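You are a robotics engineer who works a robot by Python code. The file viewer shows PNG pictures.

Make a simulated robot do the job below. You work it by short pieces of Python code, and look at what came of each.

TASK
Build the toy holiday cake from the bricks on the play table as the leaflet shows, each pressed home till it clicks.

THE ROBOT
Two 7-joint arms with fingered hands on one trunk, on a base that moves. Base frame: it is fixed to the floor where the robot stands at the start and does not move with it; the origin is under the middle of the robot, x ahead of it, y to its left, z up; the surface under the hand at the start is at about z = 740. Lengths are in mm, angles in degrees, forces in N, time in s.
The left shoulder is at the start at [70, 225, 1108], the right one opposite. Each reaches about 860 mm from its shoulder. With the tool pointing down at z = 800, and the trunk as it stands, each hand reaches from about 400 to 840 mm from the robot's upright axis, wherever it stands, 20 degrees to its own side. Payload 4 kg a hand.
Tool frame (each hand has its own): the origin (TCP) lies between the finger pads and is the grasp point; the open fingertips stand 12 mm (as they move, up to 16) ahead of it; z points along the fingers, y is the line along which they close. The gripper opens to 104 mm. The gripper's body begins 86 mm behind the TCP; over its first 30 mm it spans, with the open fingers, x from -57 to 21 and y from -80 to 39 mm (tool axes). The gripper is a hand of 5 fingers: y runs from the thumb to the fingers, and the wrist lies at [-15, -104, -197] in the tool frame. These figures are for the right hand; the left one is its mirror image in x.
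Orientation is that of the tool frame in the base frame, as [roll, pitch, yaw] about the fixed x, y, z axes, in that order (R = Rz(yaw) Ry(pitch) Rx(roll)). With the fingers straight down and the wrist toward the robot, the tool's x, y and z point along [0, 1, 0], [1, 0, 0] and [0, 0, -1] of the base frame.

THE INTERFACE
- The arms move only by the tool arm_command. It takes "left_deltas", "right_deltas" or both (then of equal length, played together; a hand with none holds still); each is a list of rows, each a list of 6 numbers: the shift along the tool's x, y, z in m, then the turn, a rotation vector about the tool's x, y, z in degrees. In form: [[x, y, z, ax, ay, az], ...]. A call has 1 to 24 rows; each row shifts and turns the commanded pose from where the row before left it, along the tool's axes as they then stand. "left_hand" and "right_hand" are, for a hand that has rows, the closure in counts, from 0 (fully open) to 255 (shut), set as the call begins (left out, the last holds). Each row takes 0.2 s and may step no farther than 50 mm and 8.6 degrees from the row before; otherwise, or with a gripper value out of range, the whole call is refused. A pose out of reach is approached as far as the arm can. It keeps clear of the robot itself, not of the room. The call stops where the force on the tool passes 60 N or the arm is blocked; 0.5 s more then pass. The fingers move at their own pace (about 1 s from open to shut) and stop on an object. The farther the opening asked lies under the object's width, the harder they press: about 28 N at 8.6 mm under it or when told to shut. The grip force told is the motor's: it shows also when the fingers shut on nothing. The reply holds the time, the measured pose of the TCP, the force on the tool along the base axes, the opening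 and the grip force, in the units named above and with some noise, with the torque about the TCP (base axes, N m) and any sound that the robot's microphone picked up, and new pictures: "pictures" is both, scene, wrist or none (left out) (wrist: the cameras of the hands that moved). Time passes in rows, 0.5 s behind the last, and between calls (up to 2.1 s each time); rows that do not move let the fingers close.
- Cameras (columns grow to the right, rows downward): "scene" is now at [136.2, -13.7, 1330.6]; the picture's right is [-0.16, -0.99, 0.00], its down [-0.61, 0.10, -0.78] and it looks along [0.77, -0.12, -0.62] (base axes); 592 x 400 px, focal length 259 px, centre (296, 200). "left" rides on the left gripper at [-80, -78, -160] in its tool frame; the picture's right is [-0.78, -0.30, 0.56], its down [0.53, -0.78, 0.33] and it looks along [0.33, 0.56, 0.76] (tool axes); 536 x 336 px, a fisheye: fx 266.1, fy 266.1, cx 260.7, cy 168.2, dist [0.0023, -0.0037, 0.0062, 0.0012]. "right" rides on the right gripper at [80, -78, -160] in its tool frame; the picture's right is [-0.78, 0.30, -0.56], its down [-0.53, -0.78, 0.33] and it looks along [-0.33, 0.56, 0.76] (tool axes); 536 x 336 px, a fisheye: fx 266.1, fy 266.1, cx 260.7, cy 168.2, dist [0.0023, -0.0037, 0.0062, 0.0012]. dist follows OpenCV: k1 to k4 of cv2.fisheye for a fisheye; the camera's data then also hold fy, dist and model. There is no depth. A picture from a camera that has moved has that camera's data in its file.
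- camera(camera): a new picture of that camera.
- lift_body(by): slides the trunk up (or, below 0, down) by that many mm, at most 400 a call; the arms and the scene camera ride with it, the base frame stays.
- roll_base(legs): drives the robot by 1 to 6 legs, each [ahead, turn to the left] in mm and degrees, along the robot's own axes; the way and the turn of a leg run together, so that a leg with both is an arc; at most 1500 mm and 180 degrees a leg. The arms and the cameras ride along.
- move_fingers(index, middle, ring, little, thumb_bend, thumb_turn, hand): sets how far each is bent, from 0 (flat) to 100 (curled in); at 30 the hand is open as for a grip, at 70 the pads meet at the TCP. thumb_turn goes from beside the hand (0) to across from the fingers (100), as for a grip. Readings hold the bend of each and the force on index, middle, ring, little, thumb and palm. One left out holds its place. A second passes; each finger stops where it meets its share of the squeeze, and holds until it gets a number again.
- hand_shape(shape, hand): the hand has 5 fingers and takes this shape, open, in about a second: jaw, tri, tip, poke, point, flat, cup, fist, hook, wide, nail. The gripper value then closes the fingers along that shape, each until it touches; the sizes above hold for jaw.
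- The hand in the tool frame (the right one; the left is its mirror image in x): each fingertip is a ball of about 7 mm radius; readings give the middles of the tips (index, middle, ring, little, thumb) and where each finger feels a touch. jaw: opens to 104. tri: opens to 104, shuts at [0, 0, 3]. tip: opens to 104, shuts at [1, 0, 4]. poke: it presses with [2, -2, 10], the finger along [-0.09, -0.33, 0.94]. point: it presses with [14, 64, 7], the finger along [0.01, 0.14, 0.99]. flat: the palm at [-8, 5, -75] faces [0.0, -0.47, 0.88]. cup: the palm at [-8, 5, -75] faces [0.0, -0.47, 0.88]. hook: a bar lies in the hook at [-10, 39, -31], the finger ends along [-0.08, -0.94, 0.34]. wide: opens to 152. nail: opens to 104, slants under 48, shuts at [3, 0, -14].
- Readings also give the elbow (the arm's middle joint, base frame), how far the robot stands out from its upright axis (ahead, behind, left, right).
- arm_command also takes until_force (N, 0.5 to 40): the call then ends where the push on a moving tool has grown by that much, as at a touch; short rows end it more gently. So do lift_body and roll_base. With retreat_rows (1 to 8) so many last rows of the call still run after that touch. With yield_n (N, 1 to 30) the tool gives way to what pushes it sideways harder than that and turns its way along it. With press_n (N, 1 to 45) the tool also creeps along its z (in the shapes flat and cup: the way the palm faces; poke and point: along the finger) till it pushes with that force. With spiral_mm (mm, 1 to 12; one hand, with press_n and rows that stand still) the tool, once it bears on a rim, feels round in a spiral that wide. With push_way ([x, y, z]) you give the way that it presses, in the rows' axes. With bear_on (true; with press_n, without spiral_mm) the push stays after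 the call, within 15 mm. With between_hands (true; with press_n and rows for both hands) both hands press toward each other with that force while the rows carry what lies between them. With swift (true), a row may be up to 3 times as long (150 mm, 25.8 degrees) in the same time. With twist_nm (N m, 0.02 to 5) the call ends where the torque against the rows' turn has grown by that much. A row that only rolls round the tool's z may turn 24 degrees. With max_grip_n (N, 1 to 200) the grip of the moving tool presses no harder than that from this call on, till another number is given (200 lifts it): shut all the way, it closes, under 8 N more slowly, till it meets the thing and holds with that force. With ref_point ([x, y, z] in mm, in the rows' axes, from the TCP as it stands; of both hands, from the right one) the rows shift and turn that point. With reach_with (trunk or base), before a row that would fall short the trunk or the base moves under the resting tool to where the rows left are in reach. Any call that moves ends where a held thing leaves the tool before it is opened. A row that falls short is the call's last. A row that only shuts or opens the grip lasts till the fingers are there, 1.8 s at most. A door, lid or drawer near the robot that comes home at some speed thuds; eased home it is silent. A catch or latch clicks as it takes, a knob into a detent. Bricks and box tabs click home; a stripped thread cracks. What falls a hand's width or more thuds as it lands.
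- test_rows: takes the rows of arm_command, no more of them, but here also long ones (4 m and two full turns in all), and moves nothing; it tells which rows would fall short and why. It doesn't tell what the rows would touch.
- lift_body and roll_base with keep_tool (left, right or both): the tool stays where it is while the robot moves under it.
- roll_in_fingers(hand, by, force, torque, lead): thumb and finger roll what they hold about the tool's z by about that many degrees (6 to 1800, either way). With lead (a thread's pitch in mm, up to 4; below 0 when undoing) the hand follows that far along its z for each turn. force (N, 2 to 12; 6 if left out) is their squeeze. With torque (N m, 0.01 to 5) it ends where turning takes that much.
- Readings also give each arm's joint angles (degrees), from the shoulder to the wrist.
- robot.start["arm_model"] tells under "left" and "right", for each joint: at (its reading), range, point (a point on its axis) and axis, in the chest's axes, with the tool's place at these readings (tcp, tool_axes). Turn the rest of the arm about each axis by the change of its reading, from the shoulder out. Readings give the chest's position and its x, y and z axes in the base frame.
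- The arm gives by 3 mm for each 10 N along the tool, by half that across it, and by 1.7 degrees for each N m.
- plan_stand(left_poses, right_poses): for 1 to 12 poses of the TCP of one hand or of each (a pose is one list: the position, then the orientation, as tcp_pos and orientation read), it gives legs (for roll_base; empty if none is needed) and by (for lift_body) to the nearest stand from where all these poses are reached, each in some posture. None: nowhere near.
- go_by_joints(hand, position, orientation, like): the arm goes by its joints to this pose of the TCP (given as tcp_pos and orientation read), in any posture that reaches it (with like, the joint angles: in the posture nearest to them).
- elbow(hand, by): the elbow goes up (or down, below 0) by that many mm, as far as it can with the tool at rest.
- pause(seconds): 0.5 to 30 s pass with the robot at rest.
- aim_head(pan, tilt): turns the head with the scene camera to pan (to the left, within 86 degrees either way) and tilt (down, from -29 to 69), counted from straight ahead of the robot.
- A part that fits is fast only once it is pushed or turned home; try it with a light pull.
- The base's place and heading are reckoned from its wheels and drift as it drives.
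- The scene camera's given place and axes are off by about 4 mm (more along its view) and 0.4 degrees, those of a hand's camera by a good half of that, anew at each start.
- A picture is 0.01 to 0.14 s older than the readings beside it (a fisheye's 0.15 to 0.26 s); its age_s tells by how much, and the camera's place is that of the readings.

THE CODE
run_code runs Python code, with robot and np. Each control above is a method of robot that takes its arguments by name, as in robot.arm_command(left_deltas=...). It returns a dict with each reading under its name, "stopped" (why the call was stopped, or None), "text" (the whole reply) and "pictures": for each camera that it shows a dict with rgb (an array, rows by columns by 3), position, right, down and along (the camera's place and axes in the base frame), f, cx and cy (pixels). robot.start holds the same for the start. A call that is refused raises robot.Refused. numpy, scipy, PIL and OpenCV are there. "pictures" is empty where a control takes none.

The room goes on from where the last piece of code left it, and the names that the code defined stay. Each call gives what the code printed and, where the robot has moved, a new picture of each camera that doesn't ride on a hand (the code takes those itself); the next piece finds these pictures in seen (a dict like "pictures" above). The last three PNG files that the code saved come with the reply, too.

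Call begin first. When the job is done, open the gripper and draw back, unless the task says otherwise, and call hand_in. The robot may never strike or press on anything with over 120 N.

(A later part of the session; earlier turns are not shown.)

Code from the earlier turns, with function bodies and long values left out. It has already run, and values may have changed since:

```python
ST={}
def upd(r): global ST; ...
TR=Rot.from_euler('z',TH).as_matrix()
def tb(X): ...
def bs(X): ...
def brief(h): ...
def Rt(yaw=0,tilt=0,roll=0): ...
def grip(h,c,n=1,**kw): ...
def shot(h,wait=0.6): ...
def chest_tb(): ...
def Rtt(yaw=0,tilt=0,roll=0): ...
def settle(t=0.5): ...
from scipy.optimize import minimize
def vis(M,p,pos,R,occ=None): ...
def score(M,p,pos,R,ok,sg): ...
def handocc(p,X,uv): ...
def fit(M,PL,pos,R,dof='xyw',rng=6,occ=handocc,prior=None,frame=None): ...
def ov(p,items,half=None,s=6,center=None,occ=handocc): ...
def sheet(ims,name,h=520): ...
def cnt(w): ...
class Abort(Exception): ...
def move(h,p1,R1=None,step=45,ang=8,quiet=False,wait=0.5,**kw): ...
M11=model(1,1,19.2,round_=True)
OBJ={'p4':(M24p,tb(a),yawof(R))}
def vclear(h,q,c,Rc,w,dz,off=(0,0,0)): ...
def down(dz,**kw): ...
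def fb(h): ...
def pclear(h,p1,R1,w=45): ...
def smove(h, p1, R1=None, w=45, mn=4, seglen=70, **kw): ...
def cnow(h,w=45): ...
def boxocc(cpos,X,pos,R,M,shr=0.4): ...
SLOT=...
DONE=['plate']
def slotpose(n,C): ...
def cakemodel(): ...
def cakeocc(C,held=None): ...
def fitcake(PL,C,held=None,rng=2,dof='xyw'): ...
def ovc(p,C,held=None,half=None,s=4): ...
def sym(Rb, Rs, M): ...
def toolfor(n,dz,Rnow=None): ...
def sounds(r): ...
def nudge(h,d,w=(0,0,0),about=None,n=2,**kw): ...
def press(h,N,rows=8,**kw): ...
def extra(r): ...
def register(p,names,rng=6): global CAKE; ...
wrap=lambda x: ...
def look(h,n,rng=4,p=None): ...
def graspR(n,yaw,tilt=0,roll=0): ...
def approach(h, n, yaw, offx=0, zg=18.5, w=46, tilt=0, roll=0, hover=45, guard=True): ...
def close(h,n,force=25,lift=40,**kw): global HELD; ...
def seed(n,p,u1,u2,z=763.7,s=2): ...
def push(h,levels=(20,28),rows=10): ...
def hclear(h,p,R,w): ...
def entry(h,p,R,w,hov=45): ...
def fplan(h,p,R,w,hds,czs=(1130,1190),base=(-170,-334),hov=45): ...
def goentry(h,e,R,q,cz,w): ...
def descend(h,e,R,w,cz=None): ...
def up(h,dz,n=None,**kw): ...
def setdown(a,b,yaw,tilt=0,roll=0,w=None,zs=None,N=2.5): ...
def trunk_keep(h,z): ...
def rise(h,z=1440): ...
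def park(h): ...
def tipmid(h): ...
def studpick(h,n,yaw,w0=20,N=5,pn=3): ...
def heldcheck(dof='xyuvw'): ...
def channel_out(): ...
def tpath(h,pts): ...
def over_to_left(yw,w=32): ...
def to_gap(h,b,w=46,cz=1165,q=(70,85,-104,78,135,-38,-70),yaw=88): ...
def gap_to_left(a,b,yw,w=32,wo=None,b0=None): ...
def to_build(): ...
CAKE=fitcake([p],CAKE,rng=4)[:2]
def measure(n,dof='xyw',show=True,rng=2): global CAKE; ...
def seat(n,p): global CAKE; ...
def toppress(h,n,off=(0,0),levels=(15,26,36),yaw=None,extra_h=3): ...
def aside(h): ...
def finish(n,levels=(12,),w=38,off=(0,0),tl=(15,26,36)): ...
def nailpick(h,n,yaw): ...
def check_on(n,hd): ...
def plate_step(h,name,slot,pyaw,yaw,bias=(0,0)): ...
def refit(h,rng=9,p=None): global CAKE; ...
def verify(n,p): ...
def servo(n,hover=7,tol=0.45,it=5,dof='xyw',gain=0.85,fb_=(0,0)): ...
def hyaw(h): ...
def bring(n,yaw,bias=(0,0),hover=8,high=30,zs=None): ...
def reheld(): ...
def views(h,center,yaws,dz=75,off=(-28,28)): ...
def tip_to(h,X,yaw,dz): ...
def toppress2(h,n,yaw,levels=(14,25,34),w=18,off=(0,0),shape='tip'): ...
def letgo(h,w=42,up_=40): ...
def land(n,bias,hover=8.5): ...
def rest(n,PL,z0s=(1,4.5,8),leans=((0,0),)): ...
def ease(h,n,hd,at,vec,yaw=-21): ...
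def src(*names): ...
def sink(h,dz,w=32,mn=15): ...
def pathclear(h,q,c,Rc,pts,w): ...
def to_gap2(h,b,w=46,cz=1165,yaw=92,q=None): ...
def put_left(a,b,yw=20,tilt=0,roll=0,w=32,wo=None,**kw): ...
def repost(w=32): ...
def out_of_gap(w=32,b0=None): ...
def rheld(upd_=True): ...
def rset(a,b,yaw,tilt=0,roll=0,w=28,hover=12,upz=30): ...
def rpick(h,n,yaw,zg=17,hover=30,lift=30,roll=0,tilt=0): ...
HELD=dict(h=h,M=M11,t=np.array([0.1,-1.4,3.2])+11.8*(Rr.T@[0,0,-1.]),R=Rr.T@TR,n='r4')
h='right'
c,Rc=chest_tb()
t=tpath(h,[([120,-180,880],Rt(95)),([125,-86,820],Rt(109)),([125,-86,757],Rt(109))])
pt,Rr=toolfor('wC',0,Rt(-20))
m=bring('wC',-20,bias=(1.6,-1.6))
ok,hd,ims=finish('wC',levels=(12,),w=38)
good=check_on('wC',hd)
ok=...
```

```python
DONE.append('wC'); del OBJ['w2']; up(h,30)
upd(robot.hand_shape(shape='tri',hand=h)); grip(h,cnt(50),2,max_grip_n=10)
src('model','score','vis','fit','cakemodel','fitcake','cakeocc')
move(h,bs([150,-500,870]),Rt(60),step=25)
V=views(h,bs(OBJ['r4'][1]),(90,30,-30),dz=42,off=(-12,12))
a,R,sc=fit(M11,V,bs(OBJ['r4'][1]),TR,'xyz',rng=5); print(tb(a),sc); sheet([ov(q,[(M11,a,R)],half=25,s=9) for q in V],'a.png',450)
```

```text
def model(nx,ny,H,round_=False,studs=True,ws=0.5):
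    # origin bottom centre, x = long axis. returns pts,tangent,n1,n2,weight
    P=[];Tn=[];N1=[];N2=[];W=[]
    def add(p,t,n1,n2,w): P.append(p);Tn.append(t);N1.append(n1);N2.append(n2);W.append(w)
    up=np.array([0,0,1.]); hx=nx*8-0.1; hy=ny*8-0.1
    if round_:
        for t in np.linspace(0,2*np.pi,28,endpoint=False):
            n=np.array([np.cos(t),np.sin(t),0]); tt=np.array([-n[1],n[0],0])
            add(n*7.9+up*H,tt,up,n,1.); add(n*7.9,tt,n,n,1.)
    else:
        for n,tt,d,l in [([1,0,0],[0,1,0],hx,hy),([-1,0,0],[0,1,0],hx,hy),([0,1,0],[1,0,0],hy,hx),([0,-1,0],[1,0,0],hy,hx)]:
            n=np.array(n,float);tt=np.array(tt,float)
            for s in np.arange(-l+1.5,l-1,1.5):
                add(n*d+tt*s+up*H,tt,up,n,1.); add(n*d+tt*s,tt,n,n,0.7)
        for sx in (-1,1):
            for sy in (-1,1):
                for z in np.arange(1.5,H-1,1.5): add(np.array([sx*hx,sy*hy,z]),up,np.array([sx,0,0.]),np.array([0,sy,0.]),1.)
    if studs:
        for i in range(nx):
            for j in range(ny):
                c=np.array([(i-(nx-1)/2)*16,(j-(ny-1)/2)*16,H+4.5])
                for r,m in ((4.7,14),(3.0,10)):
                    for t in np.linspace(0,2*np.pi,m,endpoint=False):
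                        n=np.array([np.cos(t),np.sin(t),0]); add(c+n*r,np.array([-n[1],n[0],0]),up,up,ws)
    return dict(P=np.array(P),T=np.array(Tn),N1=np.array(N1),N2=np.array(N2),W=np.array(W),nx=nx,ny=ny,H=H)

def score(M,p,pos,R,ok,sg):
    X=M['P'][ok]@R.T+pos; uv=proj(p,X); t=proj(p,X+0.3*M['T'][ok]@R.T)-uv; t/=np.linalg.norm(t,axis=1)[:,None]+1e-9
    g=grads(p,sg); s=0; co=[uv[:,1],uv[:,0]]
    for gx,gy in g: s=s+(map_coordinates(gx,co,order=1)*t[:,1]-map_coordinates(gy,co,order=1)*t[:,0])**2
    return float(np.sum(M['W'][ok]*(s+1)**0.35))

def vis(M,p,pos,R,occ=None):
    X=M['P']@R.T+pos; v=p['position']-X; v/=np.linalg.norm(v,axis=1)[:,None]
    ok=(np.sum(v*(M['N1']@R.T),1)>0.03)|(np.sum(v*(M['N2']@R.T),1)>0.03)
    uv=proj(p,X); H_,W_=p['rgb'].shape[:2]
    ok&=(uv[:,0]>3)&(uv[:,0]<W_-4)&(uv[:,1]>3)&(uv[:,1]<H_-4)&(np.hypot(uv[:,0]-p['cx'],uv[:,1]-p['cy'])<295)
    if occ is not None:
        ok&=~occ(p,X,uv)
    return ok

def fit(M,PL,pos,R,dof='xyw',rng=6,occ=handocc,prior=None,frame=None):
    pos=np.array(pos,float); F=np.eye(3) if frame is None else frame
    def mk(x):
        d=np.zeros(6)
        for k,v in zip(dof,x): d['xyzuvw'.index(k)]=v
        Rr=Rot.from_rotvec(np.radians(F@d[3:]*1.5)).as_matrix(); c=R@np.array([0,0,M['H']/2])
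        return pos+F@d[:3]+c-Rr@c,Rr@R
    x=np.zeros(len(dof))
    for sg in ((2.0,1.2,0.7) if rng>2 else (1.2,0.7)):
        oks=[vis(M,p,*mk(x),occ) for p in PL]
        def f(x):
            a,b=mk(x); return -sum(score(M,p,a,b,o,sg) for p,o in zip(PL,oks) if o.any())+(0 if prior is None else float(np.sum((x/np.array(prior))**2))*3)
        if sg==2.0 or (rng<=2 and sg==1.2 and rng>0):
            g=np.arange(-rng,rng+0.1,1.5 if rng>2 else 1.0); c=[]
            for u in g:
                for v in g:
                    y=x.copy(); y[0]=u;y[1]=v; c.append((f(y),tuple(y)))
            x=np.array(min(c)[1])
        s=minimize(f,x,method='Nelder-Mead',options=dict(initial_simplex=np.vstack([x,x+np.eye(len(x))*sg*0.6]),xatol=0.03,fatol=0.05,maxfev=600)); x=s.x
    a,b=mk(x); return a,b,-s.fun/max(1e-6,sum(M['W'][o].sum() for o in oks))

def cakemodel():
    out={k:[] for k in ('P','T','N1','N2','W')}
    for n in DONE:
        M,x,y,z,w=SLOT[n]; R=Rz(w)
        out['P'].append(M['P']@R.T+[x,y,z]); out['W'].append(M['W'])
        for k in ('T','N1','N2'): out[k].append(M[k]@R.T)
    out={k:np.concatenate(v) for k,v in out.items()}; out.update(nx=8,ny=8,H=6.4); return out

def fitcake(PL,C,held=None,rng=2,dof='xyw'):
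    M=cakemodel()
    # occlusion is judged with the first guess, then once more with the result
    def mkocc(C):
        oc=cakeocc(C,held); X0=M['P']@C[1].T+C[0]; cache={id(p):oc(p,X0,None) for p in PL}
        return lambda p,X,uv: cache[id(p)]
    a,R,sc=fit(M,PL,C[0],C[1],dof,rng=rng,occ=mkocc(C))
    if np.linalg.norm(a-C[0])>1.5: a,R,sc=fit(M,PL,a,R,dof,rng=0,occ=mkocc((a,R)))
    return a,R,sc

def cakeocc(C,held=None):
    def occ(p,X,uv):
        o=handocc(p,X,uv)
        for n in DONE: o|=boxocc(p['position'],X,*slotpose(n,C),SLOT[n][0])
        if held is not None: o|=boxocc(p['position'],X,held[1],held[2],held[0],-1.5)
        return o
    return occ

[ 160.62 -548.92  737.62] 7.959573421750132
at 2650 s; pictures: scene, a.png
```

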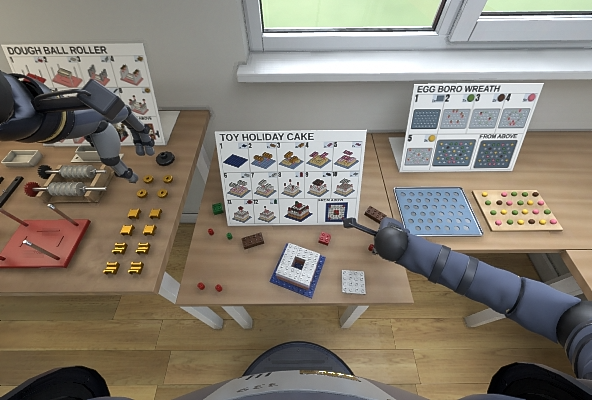

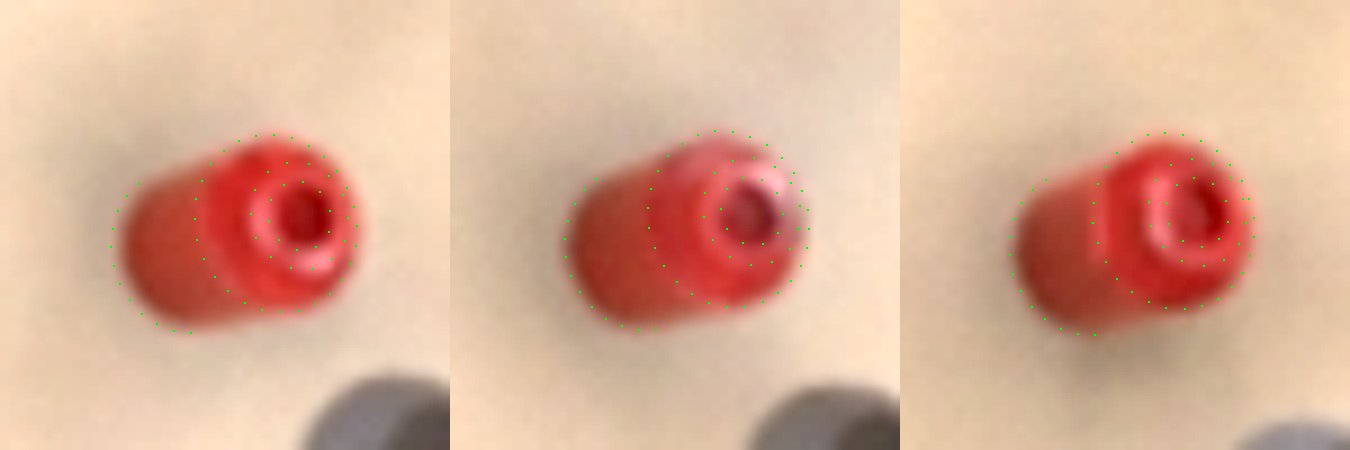

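```python
def rmodel(rb=7.9,rt=7.9,H=19.2,sh=4.5,rs=4.7,ri=3.0):
    P=[];Tn=[];N1=[];N2=[];W=[]; upv=np.array([0,0,1.])
    for t in np.linspace(0,2*np.pi,36,endpoint=False):
        n=np.array([np.cos(t),np.sin(t),0]); tt=np.array([-n[1],n[0],0])
        P+=[n*rt+upv*H,n*rb]; Tn+=[tt,tt]; N1+=[upv,n]; N2+=[n,n]; W+=[1,1]
    for r,m in ((rs,18),(ri,14)):
        for t in np.linspace(0,2*np.pi,m,endpoint=False):
            n=np.array([np.cos(t),np.sin(t),0]); P.append(n*r+upv*(H+sh)); Tn.append(np.array([-n[1],n[0],0])); N1.append(upv); N2.append(upv); W.append(0.7)
    return dict(P=np.array(P),T=np.array(Tn),N1=np.array(N1),N2=np.array(N2),W=np.array(W),nx=1,ny=1,H=19.2)
x0=[fit(M11,[q],bs(OBJ['r4'][1]),TR,'xy',rng=4)[0] for q in V]; print([tb(a) for a in x0])
oks=[vis(rmodel(),q,a,TR,handocc) for q,a in zip(V,x0)]
def f(x):
    M=rmodel(*x[:6]); return -sum(score(M,q,a+[x[6+2*i],x[7+2*i],0],TR,o,0.7) for i,(q,a,o) in enumerate(zip(V,x0,oks)))
s=minimize(f,np.r_[7.7,7.7,19,3.6,4.7,2.8,np.zeros(6)],method='Powell'); print(s.x,-s.fun,-f(np.r_[7.9,7.9,19.2,4.5,4.7,3,np.zeros(6)]))
Mr=rmodel(*s.x[:6]); sheet([ov(q,[(Mr,a+[s.x[6+2*i],s.x[7+2*i],0],TR)],half=25,s=9) for i,(q,a) in enumerate(zip(V,x0))],'a.png',450)
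```

```text
[array([ 160.27, -549.53,  740.  ]), array([ 159.16, -548.66,  740.  ]), array([ 159.98, -547.73,  740.  ])]
[ 7.16  7.32 19.51  4.49  5.22  2.66 -0.07 -0.13 -0.13  0.02 -0.05 -0.01] 1935.6333344488962 1766.547470355954
at 2650 s; pictures: a.png
```

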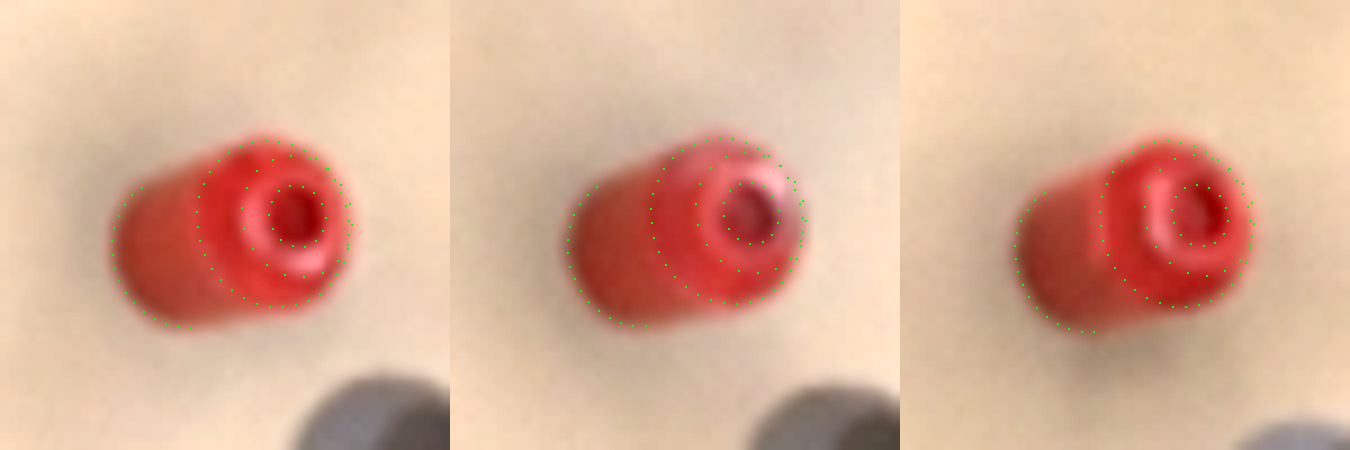

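```python
M11o=M11; M11=rmodel(7.25,7.35,19.3,4.5,5.0,2.7)
for k,v in list(SLOT.items()):
    if v[0]['nx']==1: SLOT[k]=(M11,)+tuple(v[1:])
for k,v in list(OBJ.items()):
    if v[0]['nx']==1: OBJ[k]=(M11,v[1],0.)
OBJ['r4']=(M11,np.array([159.8,-548.6,740.]),0.)
def rpick2(h,n,yaw,zg=18,lift=60,force=14):
    p,a,R=approach(h,n,yaw,w=32,zg=zg,hover=32)
    grip(h,255,2,max_grip_n=7); settle()
    ims=close(h,n,force=force,lift=lift)
    if ST[h+'_grip_width']<3: raise Abort('not held')
    return ims+[reheld()]
ims=rpick2(h,'r4',24); m=bring('r10',24); sheet([ims[0],ims[2],m['im']],'a.png',500); fb(h)
```

```text
r4 [ 158.73 -547.93] 0.0 moved [-1.07  0.67] sc 8.7
r4 [ 158.63 -548.11] 0.0 moved [-0.09 -0.18] sc 7.9
r4 [ 159.09 -547.3 ] 0.0 moved [0.46 0.81] sc 8.6
in hand [-0.6  -0.27 19.32] tilt x,y [-0.35 -0.27] yaw 24.16
right tb=[ 159.53 -546.14  759.4 ] o=[-179.7    0.3  129.7] F=[ 0.   0.2 -0.8] w=8.1 g=9.5 
    [[8.8, 9.3, 4.0], [-9.2, 11.7, 4.0], [-24.7, -5.2, -65.4], [-37.5, -5.5, -70.5], [0.3, -11.4, 3.2]] [3.4, 5.7, 0.0, 0.0, 9.2, 0.1] [[5.3, 5.8, 3.9], [-5.1, 8.2, 4.7], None, None, [0.2, -5.9, 2.9]]
r4 [ 160.44 -546.81] 0.0 moved [1.35 0.49] sc 8.7
in hand [-0.74  1.22 19.26] tilt x,y [-0.35 -0.27] yaw 24.16
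in hand [-1.32  0.91 19.26] tilt x,y [-0.35 -0.27] yaw 24.16
w 7.4 g 9.7 sc 9.243199978470862
in hand [-1.26  0.98 19.26] tilt x,y [-0.35 -0.27] yaw 24.16
r10: go [  1.17   0.61 -30.17] turn -0.0 sc 8.0 7.4 cake [  96.4  -325.78] -21.3
r10: go [ 1.31  0.7  -7.91] turn -0.0 sc 7.3 7.4 cake [  95.66 -325.1 ] -21.2
r10: go [-0.16 -0.06 -9.06] turn -0.0 sc 7.4 7.6 cake [  96.45 -324.9 ] -21.4
r10: go [-0.51 -0.44 -6.13] turn -0.0 sc 7.3 7.4 cake [  96.79 -325.52] -21.4
r10: go [ 0.38  0.26 -5.96] turn -0.0 sc 7.5 7.3 cake [  96.18 -323.98] -21.2
right tb=[ 117.95 -375.45  816.4 ] o=[-179.8    0.3  129.5] F=[0.3 0.1 0.1] w=7.5 g=10.2 
    [[8.3, 10.1, 2.8], [-7.5, 11.6, 3.4], [-24.9, -4.5, -64.8], [-36.4, -6.2, -71.5], [0.0, -12.0, 3.2]] [4.2, 8.2, 0.0, 0.0, 8.7, 0.0] [[5.7, 5.5, 2.5], [-5.0, 7.0, 4.3], None, None, [0.5, -6.8, 2.9]]
at 2679 s; pictures: scene, a.png
```

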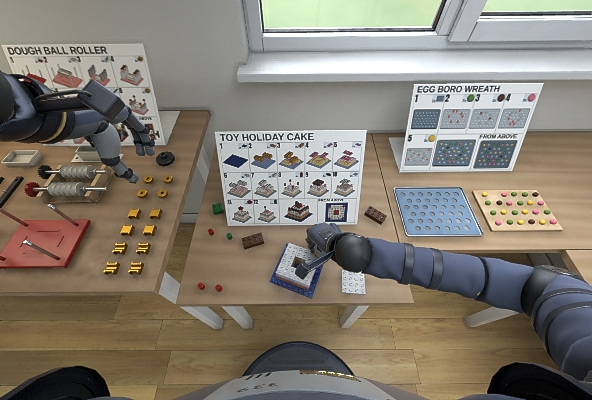

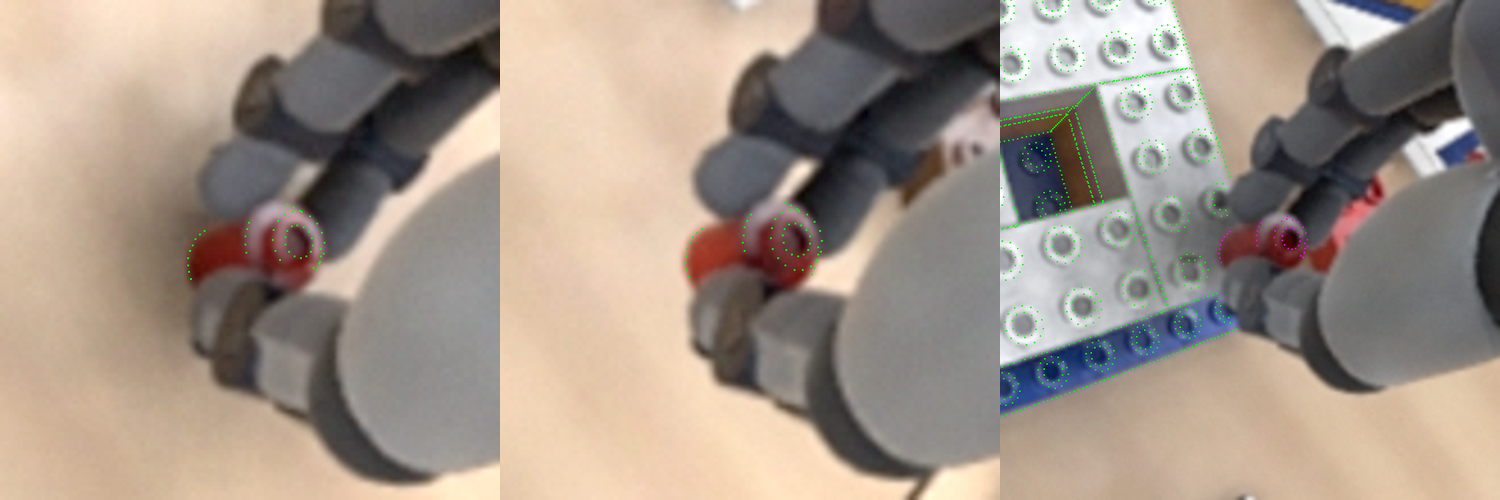

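```python
r=nudge(h,[0,0,-8],n=10,until_force=2); m=measure('r10'); fb(h)
ok=push(h,(4,8,12),rows=8); p=shot(h); hd=seat('r10',p); print(ok); sheet([m['im'],ovc(p,CAKE,hd,half=60,s=5)],'a.png',520)
```

```text
STOP stopped in row 5 (right hand): the force on the tool changed by as much as was asked; the commanded pose now l
r10: go [-0.38  0.83 -3.23] turn -0.0 sc 7.5 7.3 cake [  96.96 -325.12] -21.2
right tb=[ 119.5  -378.07  813.1 ] o=[-179.8    0.3  129.5] F=[-0.2 -0.4  0.3] w=7.7 g=10.1 
    [[8.9, 8.9, 3.0], [-9.1, 10.1, 2.9], [-24.9, -4.5, -64.8], [-36.4, -6.2, -71.5], [0.0, -12.0, 3.2]] [2.6, 6.6, 0.1, 0.0, 8.3, 0.0] [[5.0, 5.8, 3.3], [-6.4, 7.2, 4.0], None, None, [0.3, -6.8, 3.4]]
4 [] z 812.6 [0.5, -0.6, 4.2] [3.5, 8.5, 0.0, 0.0, 13.3, 0.0]
8 ['heard: click'] z 809.6 [-1.6, -0.6, 9.1] [3.4, 10.0, 0.0, 0.0, 14.3, 0.0]
r10 height -0.6 lean (cake axes) [-0.13  1.47] 7.6
True
at 2686 s; pictures: scene, a.png
```

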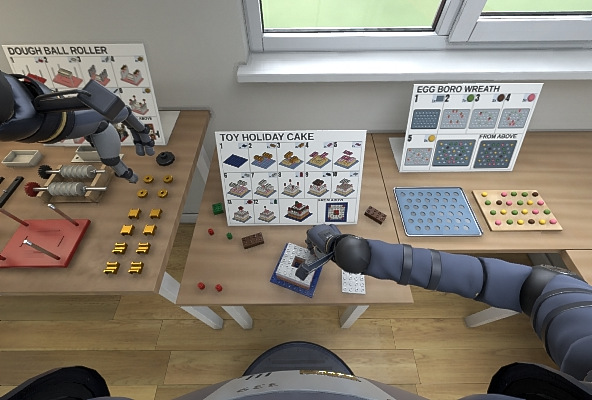

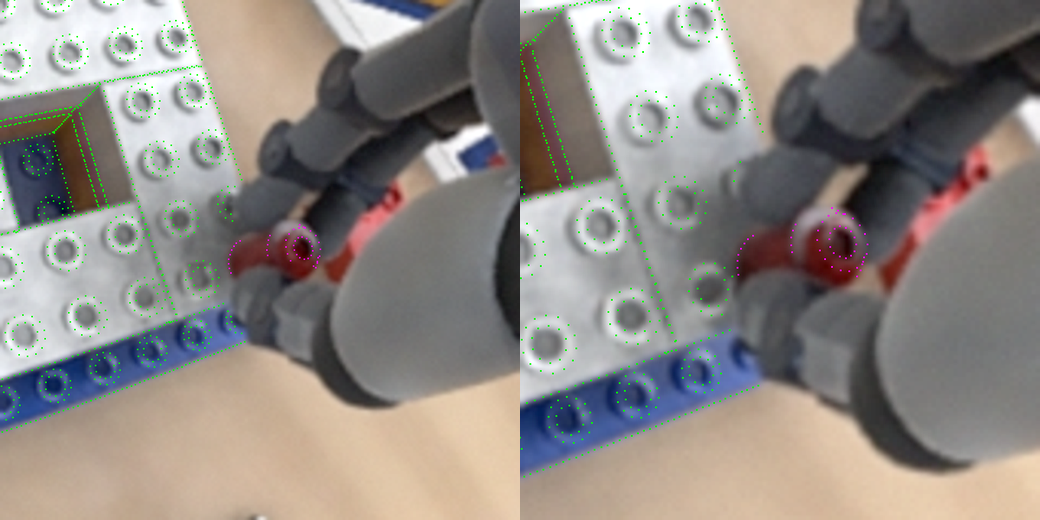

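```python
letgo(h,w=30,up_=45); p=shot(h); hd=seat('r10',p); im0=ovc(p,CAKE,hd,half=60,s=5); DONE.append('r10'); del OBJ['r4']
def round_place(slot,yaw):
    h=HELD['h']; m=bring(slot,yaw)
    r=nudge(h,[0,0,-8],n=10,until_force=2); m=measure(slot)
    if np.linalg.norm(m['d'][:2])>1.3 or -m['d'][2]>5.2: sheet([m['im']],'a.png',520); raise Abort('not on the stud')
    ok=push(h,(4,8,12),rows=8); p=shot(h); hd=seat(slot,p); ims=[ovc(p,CAKE,hd,half=60,s=5)]
    if ok:
        letgo(h,w=30,up_=45); p=shot(h); hd=seat(slot,p); ims.append(ovc(p,CAKE,hd,half=60,s=5)); DONE.append(slot); del OBJ[HELD['n']]
    return ok,ims
up(h,20); smove(h,bs([110,-200,880]),Rt(65),w=32,step=25,seglen=150); smove(h,bs([45,-108,830]),Rt(65),w=32,step=25,seglen=150)
ims=rpick2(h,'r3',65,zg=17.3,lift=90); ok,im2=round_place('r00',-15); print(ok); sheet([im0]+im2,'a.png',480)
```

```text
r10 height -3.2 lean (cake axes) [-6.44 -0.68] 7.4
r3 [  40.39 -103.59] 0.0 moved [ 0.07 -0.09] sc 7.8
r3 [  41.79 -103.3 ] 0.0 moved [1.39 0.28] sc 7.1
r3 [  41.33 -103.61] 0.0 moved [-0.45 -0.3 ] sc 6.8
in hand [ 0.67 -0.21 16.69] tilt x,y [0.17 0.16] yaw -25.0
right tb=[  42.36 -104.59  757.2 ] o=[179.9  -0.2 170.6] F=[-0.9  0.2 -0.2] w=6.3 g=10.1 
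    [[8.9, 8.0, 3.1], [-9.3, 12.2, 3.8], [-24.7, -5.2, -65.3], [-36.6, -5.8, -70.2], [0.2, -11.7, 2.7]] [4.4, 5.9, 0.1, 0.0, 8.6, 0.1] [[4.7, 5.2, 3.7], [-6.3, 8.2, 3.8], None, None, [-1.4, -5.6, 2.7]]
r3 [  42.81 -103.46] 0.0 moved [1.48 0.14] sc 6.5
in hand [-0.63  0.35 16.68] tilt x,y [0.18 0.15] yaw -25.0
in hand [-0.65 -0.37 16.68] tilt x,y [0.18 0.15] yaw -25.0
w 6.3 g 9.5 sc 7.956074121265509
in hand [-0.4   0.09 16.68] tilt x,y [0.18 0.15] yaw -25.0
r00: go [ -0.35   1.7  -29.2 ] turn -0.0 sc 8.9 7.2 cake [  97.51 -325.33] -21.4
r00: go [ 1.77 -0.77 -7.75] turn -0.0 sc 7.0 7.3 cake [  96.91 -325.38] -21.4
r00: go [-0.03 -0.39 -7.51] turn -0.0 sc 7.1 7.3 cake [  96.98 -324.72] -21.1
STOP stopped in row 8 (right hand): the force on the tool changed by as much as was asked; the commanded pose now l
r00: go [-1.49 -1.14 -3.88] turn -0.0 sc 6.8 7.1 cake [  97.43 -323.96] -21.3
Traceback (most recent call last):
  File "code201", line 11, in <module>
    ims=rpick2(h,'r3',65,zg=17.3,lift=90); ok,im2=round_place('r00',-15); print(ok); sheet([im0]+im2,'a.png',480)
                                                  ~~~~~~~~~~~^^^^^^^^^^^
  File "code201", line 5, in round_place
    if np.linalg.norm(m['d'][:2])>1.3 or -m['d'][2]>5.2: sheet([m['im']],'a.png',520); raise Abort('not on the stud')
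                                                                                       ^^^^^^^^^^^^^^^^^^^^^^^^^^^^^^
Abort: not on the stud
at 2730 s; pictures: scene, a.png
```

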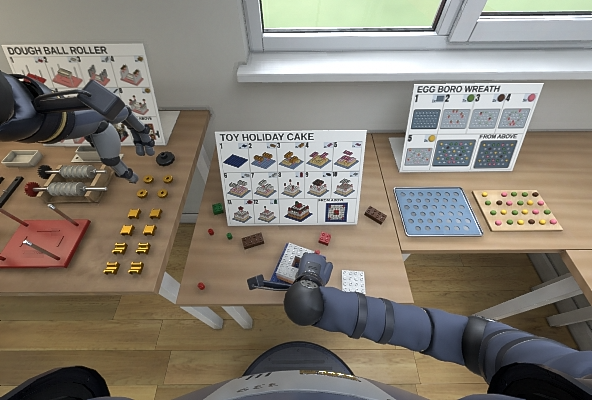

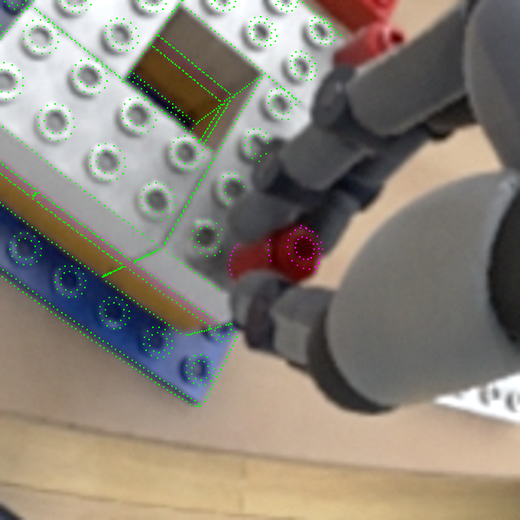

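```python
def round_fin(slot,m=None):
    h=HELD['h']
    for i in range(4):
        m=measure(slot) if m is None else m
        if np.linalg.norm(m['d'][:2])<0.9 and -m['d'][2]<4.6: break
        nudge(h,m['d']*[1,1,0]+[0,0,0.5 if -m['d'][2]<4.6 else -0.7],n=3); m=None
    else: raise Abort('not on the stud')
    ok=push(h,(4,8,12),rows=8); p=shot(h); hd=seat(slot,p); ims=[ovc(p,CAKE,hd,half=60,s=5)]
    if ok:
        letgo(h,w=30,up_=45); p=shot(h); hd=seat(slot,p); ims.append(ovc(p,CAKE,hd,half=60,s=5)); DONE.append(slot); del OBJ[HELD['n']]
    return ok,ims
def round_place(slot,yaw):
    m=bring(slot,yaw); nudge(HELD['h'],[0,0,-8],n=10,until_force=2); return round_fin(slot)
ok,im2=round_fin('r00'); print(ok); sheet([im0]+im2,'a.png',480)
```

```text
r00: go [-1.22 -1.12 -3.88] turn -0.0 sc 7.0 7.3 cake [  97.42 -323.97] -21.3
r00: go [ 0.64  0.59 -3.63] turn -0.0 sc 7.4 7.1 cake [  97.25 -325.24] -21.5
4 [] z 809.5 [-0.8, -0.8, 3.2] [6.3, 9.6, 0.1, 0.1, 13.4, 0.0]
8 ['heard: click'] z 805.7 [-0.7, -0.2, 8.4] [6.2, 10.9, 0.1, 0.0, 14.3, 0.1]
r00 height -1.8 lean (cake axes) [4.29 1.14] 6.7
r00 height 5.5 lean (cake axes) [22.48 11.76] 7.0
True
at 2743 s; pictures: scene, a.png
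```

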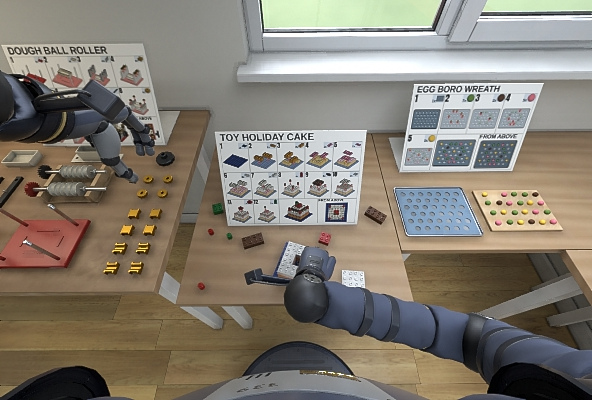

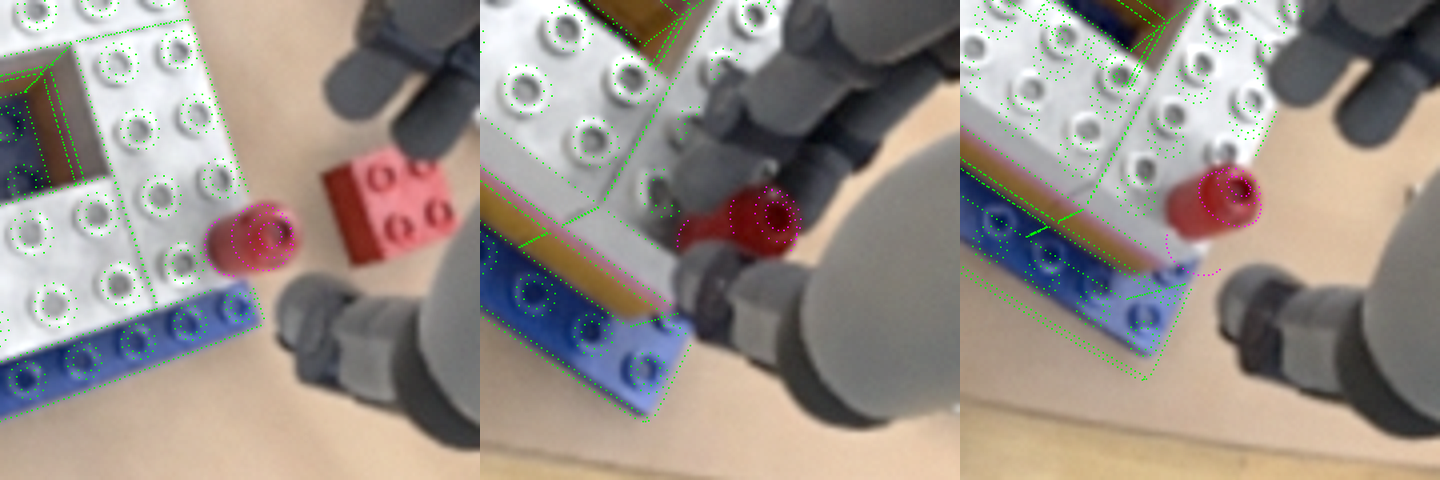

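```python
p=refit(h,9); 
def vcheck(names,yaws=(-10,40,90),dz=80):
    V=views(h,CAKE[0]+[0,0,max(SLOT[n][3] for n in DONE)],yaws,dz=dz,off=(-38,30)); ims=[]
    for n in names:
        DONE.remove(n); hd,im=rest(n,V,z0s=(0.5,3)); DONE.append(n); ims.append(im[1])
    refit(h,4,V[-1]); return V,ims
V,ims=vcheck(['r00','r10','wC']); sheet(ims,'a.png',480)
```

```text
cake [ 102.85 -327.45] -19.4 7.1
r00 offset [-0.25  0.49 -0.56] lean [ 1.31 -0.89] yaw 0.0 sc 6.9
r10 offset [-0.44  0.31 -0.53] lean [0.51 0.18] yaw -0.0 sc 8.4
wC offset [ 0.32 -0.87 -2.47] lean [-1.1   0.21] yaw -1.6 sc 7.4
cake [ 102.95 -329.44] -19.2 8.6
at 2752 s; pictures: scene, a.png
```

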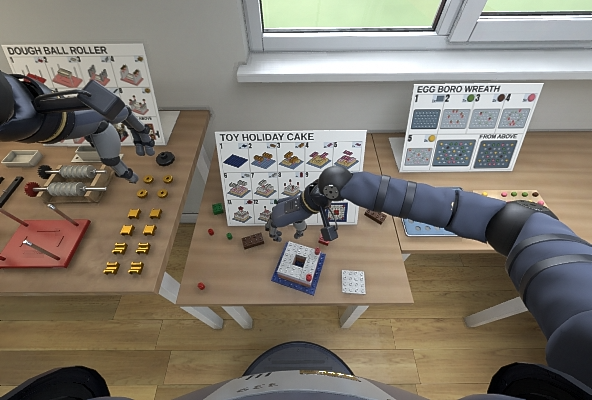

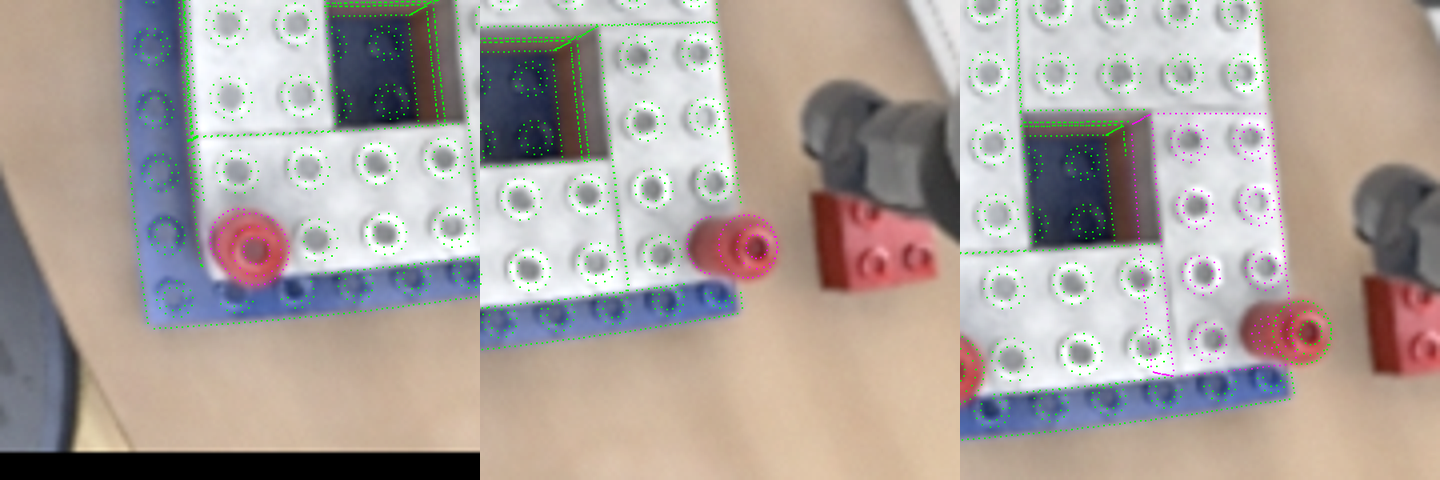

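```python
def round_fin(slot,m=None):
    h=HELD['h']
    for i in range(4):
        m=measure(slot) if m is None else m
        if np.linalg.norm(m['d'][:2])<0.9 and -m['d'][2]<4.6: break
        nudge(h,m['d']*[0.85,0.85,0]+[0,0,0.5 if -m['d'][2]<4.6 else -0.7],n=3); m=None
    else: raise Abort('not on the stud')
    ok=push(h,(4,8,12),rows=8); p=shot(h); hd=seat(slot,p); ims=[ovc(p,CAKE,hd,half=60,s=5)]
    if ok:
        letgo(h,w=20,up_=45); DONE.append(slot); del OBJ[HELD['n']]; p=refit(h,6); ims.append(ovc(p,CAKE,None,half=80,s=4))
    return ok,ims
move(h,bs([100,-220,880]),Rt(70),step=25); trunk_keep(h,1200)
print(tpath(h,[([50,-60,830],Rt(70)),([47,-53,757],Rt(70))]))
smove(h,bs([50,-60,830]),Rt(70),w=32,step=25,seglen=150,right_hand=cnt(32))
ims=rpick2(h,'r1',70,zg=18.5,lift=80)
smove(h,bs([80,-240,875]),Rt(100),w=20,step=25,seglen=150); trunk_keep(h,1280)
ok,im2=round_place('r01',155); print(ok); sheet(im2,'a.png',480)
```

```text
every row is in reach
r1 [ 47.88 -53.13] 0.0 moved [0.35 0.36] sc 8.6
r1 [ 46.82 -53.26] 0.0 moved [-1.05 -0.14] sc 6.9
in hand [-0.31  0.15 18.34] tilt x,y [ 0.01 -0.16] yaw -20.08
right tb=[ 45.77 -53.13 759.2 ] o=[-179.8    0.   175.5] F=[-0.2  0.2  0.2] w=6.6 g=9.6 
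    [[8.1, 8.1, 3.6], [-9.1, 10.5, 4.4], [-24.9, -4.6, -65.1], [-37.0, -5.5, -69.3], [0.2, -12.3, 2.4]] [3.8, 6.1, 0.1, 0.0, 9.5, 0.0] [[4.8, 6.1, 3.2], [-7.4, 6.6, 3.8], None, None, [-1.1, -6.0, 3.1]]
r1 [ 47.12 -53.34] 0.0 moved [ 0.3  -0.07] sc 6.2
in hand [-0.62  0.2  18.33] tilt x,y [ 0.01 -0.21] yaw -20.08
in hand [-1.73  0.82 18.33] tilt x,y [ 0.01 -0.21] yaw -20.08
w 6.6 g 9.5 sc 7.4420094812359965
in hand [-1.63  0.84 18.33] tilt x,y [ 0.01 -0.21] yaw -20.08
r01: go [  0.06   3.67 -28.53] turn -0.0 sc 7.8 8.0 cake [ 103.24 -329.73] -19.1
r01: go [ 0.63  0.81 -8.54] turn 0.0 sc 7.6 8.2 cake [ 103.35 -328.5 ] -19.2
r01: go [ 0.04 -0.03 -6.68] turn 0.0 sc 7.4 8.2 cake [ 103.97 -329.36] -19.2
STOP stopped in row 8 (right hand): the force on the tool changed by as much as was asked; the commanded pose now l
r01: go [-0.59 -0.19 -3.15] turn 0.0 sc 7.2 8.4 cake [ 103.65 -328.72] -19.2
4 [] z 810.6 [-1.0, -0.8, 3.0] [5.9, 9.6, 0.1, 0.1, 14.1, 0.1]
8 ['heard: click'] z 809.3 [0.6, -1.8, 6.2] [6.2, 10.0, 0.1, 0.1, 15.1, 0.0]
r01 height -0.2 lean (cake axes) [0.93 0.4 ] 6.9
cake [ 103.49 -328.11] -19.3 8.2
True
at 2803 s; pictures: scene, a.png
```

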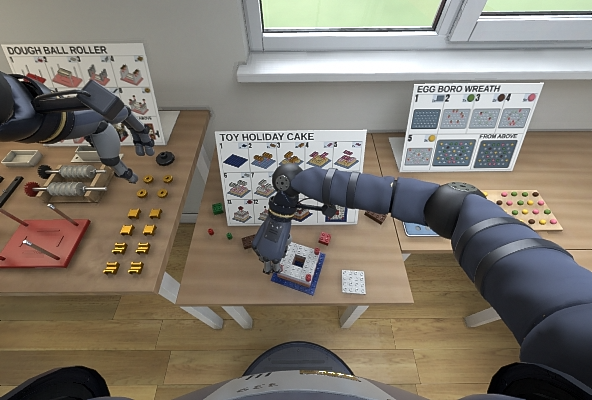

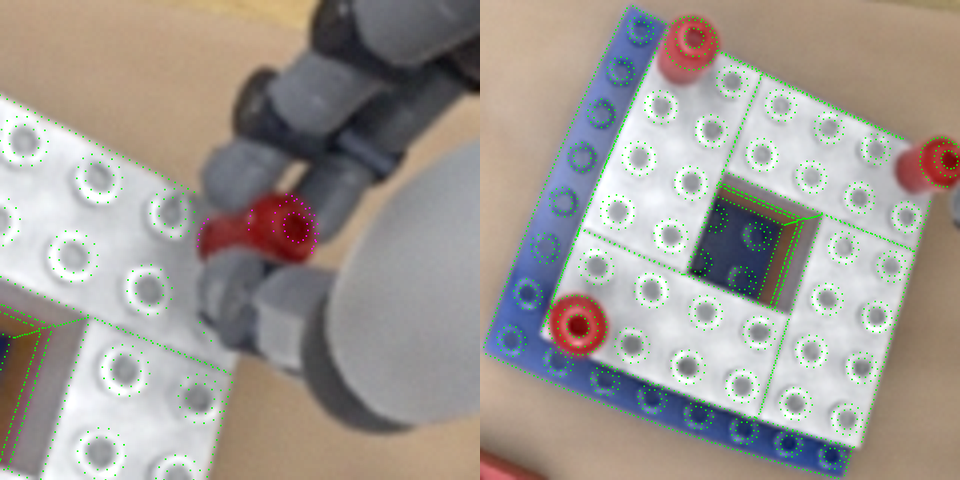

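```python
up(h,20); move(h,bs([100,-220,880]),Rt(80),step=25); trunk_keep(h,1180)
for yw in (45,60,75): print(yw,tpath(h,[([205,-60,830],Rt(yw)),([218,-49,757],Rt(yw))]),hclear(h,np.array([218,-49,758.]),Rtt(yw),32))
smove(h,bs([205,-60,830]),Rt(60),w=32,step=25,seglen=150,right_hand=cnt(32))
ims=rpick2(h,'r2',60,zg=18.5,lift=80)
smove(h,bs([120,-240,875]),Rt(80),w=20,step=25,seglen=150); trunk_keep(h,1280)
ok,im2=round_place('r11',95); print(ok); sheet(im2,'a.png',480)
```

```text
45 right hand would fall short: row 2 (row 2: the arm would meet the robot's body; short by 20.0 mm and 0.0 degrees; the last pose is in reach with the trunk moved by -50.0 mm; with reach_with the robot looks for a place from which the rows are in reach) (17.6, 'leaf', 18)
60 right hand would fall short: row 2 (row 2: the arm would meet the robot's body; short by 13.0 mm and 0.0 degrees; the last pose is in reach with the trunk moved by -50.0 mm; with reach_with the robot looks for a place from which the rows are in reach) (17.5, 'leaf', 18)
75 right hand would fall short: row 2 (row 2: the arm would meet the robot's body; short by 28.0 mm and 0.0 degrees; the last pose is in reach with the trunk moved by -150.0 mm; with reach_with the robot looks for a place from which the rows are in reach) (21.1, 'ltab', 4)
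r2 [217.3  -49.69] 0.0 moved [-1.02 -0.69] sc 6.9
Traceback (most recent call last):
  File "code205", line 4, in <module>
    ims=rpick2(h,'r2',60,zg=18.5,lift=80)
  File "code199", line 8, in rpick2
    p,a,R=approach(h,n,yaw,w=32,zg=zg,hover=32)
          ~~~~~~~~^^^^^^^^^^^^^^^^^^^^^^^^^^^^^
  File "code69", line 19, in approach
    move(h,*tgt(zg),step=6,until_force=4)
    ~~~~^^^^^^^^^^^^^^^^^^^^^^^^^^^^^^^^^
  File "code30", line 20, in move
    raise Abort(f"off {e:.1f} mm {ea:.1f} deg; {r['text'].splitlines()[-1]}; {brief(h)}")
Abort: off 17.8 mm 0.1 deg; head pan, tilt: [0.1, 55.1]; right tb=[216.99 -48.43 776.3 ] o=[180.    0.  165.6] F=[-0.1  0.2 -0.2] w=29.7 g=0.1 el=[  51.08 -416.95 1057.1 ] q=[ 66.6 -19.5 -97.   45.6  65.  -39.3  13.2] stop=None
at 2818 s; pictures: scene
```

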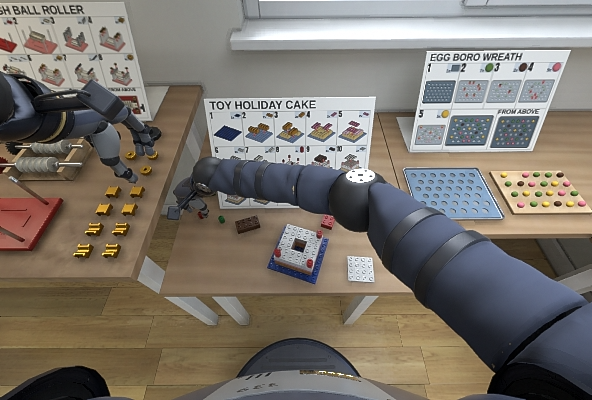

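```python
up(h,15); c,Rc=chest_tb(); print(vclear('left',ST['left_joint angles'],c-[0,0,70],Rc,50,70))
trunk_keep(h,c[2]-70); t=tpath(h,[([218,-49,755],Rt(60))]); print(t,cnow(h,32))
if t.startswith('every'):
    ims=rpick2(h,'r2',60,zg=18.5,lift=80)
    smove(h,bs([120,-240,875]),Rt(80),w=20,step=25,seglen=150); trunk_keep(h,1280)
    ok,im2=round_place('r11',95); print(ok); sheet(im2,'a.png',480)
```

```text
(117.3, 'lpins', 43)
every row is in reach (15.1, 'ltab', 2)
r2 [218.26 -48.93] 0.0 moved [0.96 0.76] sc 7.5
r2 [217.36 -48.91] 0.0 moved [-0.9   0.02] sc 6.5
in hand [-0.   -0.03 19.33] tilt x,y [ 0.06 -0.04] yaw -30.06
right tb=[217.81 -49.6  760.2 ] o=[-179.9    0.   165.5] F=[0.5 1.  0.6] w=6.4 g=10.0 
    [[7.7, 10.1, 2.7], [-10.6, 13.1, 4.5], [-26.1, -4.9, -65.0], [-36.8, -5.4, -70.3], [0.7, -9.6, 3.0]] [2.8, 6.5, 0.0, 0.0, 9.1, 0.1] [[5.5, 7.5, 3.7], [-6.0, 9.3, 3.3], None, None, [0.3, -3.6, 2.4]]
r2 [219.22 -45.98] 0.0 moved [1.86 2.93] sc 6.3
in hand [-0.09  3.12 19.79] tilt x,y [ 0.06 -0.03] yaw -30.05
in hand [-0.37  3.08 19.79] tilt x,y [ 0.06 -0.03] yaw -30.05
w 5.4 g 13.8 sc 6.652893265586913
in hand [-0.29  3.28 19.79] tilt x,y [ 0.06 -0.03] yaw -30.05
r11: go [ -0.6    1.27 -30.58] turn -0.0 sc 6.4 8.1 cake [ 102.94 -327.27] -19.7
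r11: go [ 0.26 -0.58 -8.22] turn 0.0 sc 6.9 7.9 cake [ 102.91 -327.93] -19.7
r11: go [-0.19  0.31 -5.89] turn -0.0 sc 7.3 7.6 cake [ 102.43 -328.2 ] -19.5
STOP stopped in row 6 (right hand): the force on the tool changed by as much as was asked; the commanded pose now l
r11: go [-0.76 -0.31 -3.14] turn 0.0 sc 7.0 7.6 cake [ 102.82 -328.08] -19.6
4 [] z 814.7 [-0.7, -1.3, 3.9] [3.9, 12.6, 0.1, 0.1, 14.6, 0.1]
8 [] z 813.8 [-0.6, -1.7, 7.2] [4.3, 12.2, 0.1, 0.1, 15.4, 0.0]
12 [] z 808.0 [-0.6, -1.0, 10.4] [4.6, 12.4, 0.0, 0.0, 15.7, 0.0]
r11 height 0.4 lean (cake axes) [0.01 3.  ] 7.4
False
at 2857 s; pictures: scene, a.png
```

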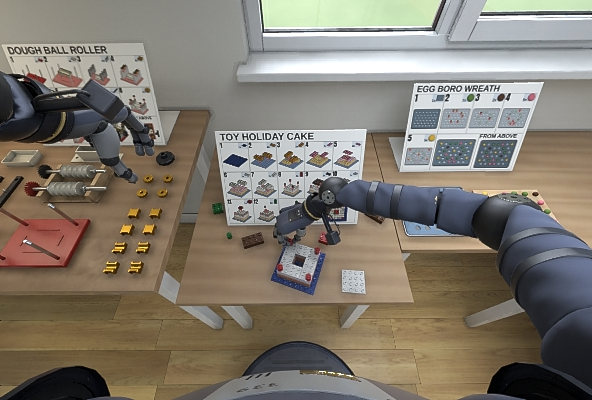

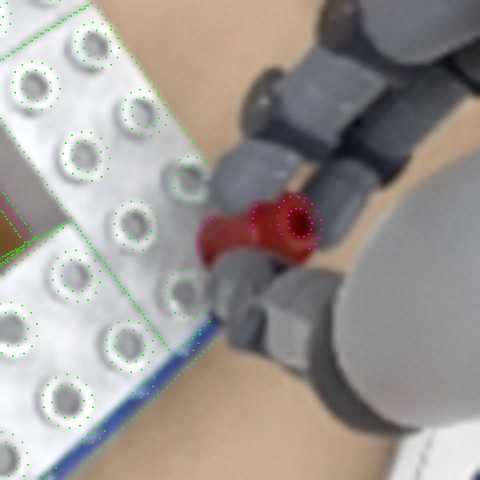

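```python
ok=push(h,(13,17),rows=8); fb(h); p=shot(h); hd=seat('r11',p); print(ok); sheet([ovc(p,CAKE,hd,half=60,s=5)],'a.png',520)
```

```text
13 [] z 807.8 [0.4, -1.5, 13.6] [5.8, 14.8, 0.0, 0.1, 15.9, 0.0]
17 ['heard: click'] z 807.3 [0.0, -3.2, 17.7] [5.5, 12.0, 0.2, 0.1, 18.0, 0.0]
right tb=[ 154.04 -305.78  807.3 ] o=[ 179.7    0.4 -159.3] F=[ 0.  -3.2 17.7] w=8.5 g=14.1 
    [[8.3, 9.1, 3.4], [-9.1, 12.2, 4.1], [-26.1, -4.9, -65.0], [-36.8, -5.4, -70.3], [0.1, -8.8, 2.9]] [5.5, 12.0, 0.2, 0.1, 18.0, 0.0] [[5.4, 8.5, 3.1], [-4.7, 8.7, 7.0], None, None, [0.2, -5.4, 2.3]]
r11 height -0.8 lean (cake axes) [-0.46  1.95] 6.9
True
at 2862 s; pictures: scene, a.png
```

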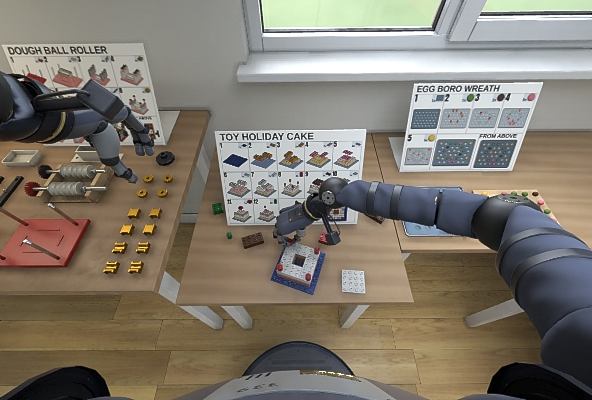

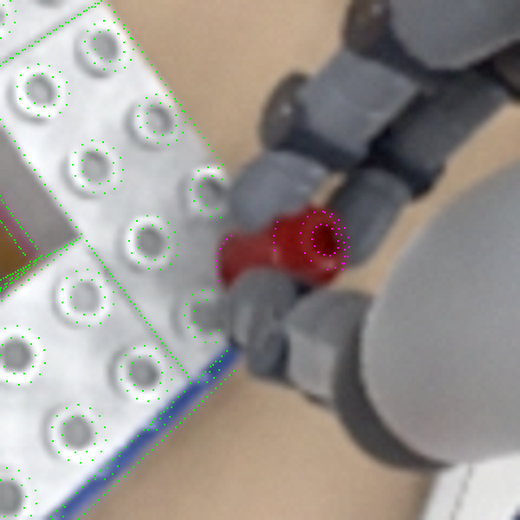

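```python
letgo(h,w=20,up_=50); DONE.append('r11'); del OBJ['r2']; p=refit(h,6); ovc(p,CAKE,None,half=80,s=4).save('c.png')
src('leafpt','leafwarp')
up(h,20)
smove(h,bs([150,-330,900]),Rt(30),w=30,step=25,seglen=150)
print(tpath(h,[([215,-330,890],Rt(10,-25,0))]))
```

```text
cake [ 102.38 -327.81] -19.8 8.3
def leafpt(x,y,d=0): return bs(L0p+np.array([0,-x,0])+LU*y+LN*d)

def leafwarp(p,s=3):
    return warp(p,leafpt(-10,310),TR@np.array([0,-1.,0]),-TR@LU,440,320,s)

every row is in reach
at 2874 s; pictures: scene, c.png
```

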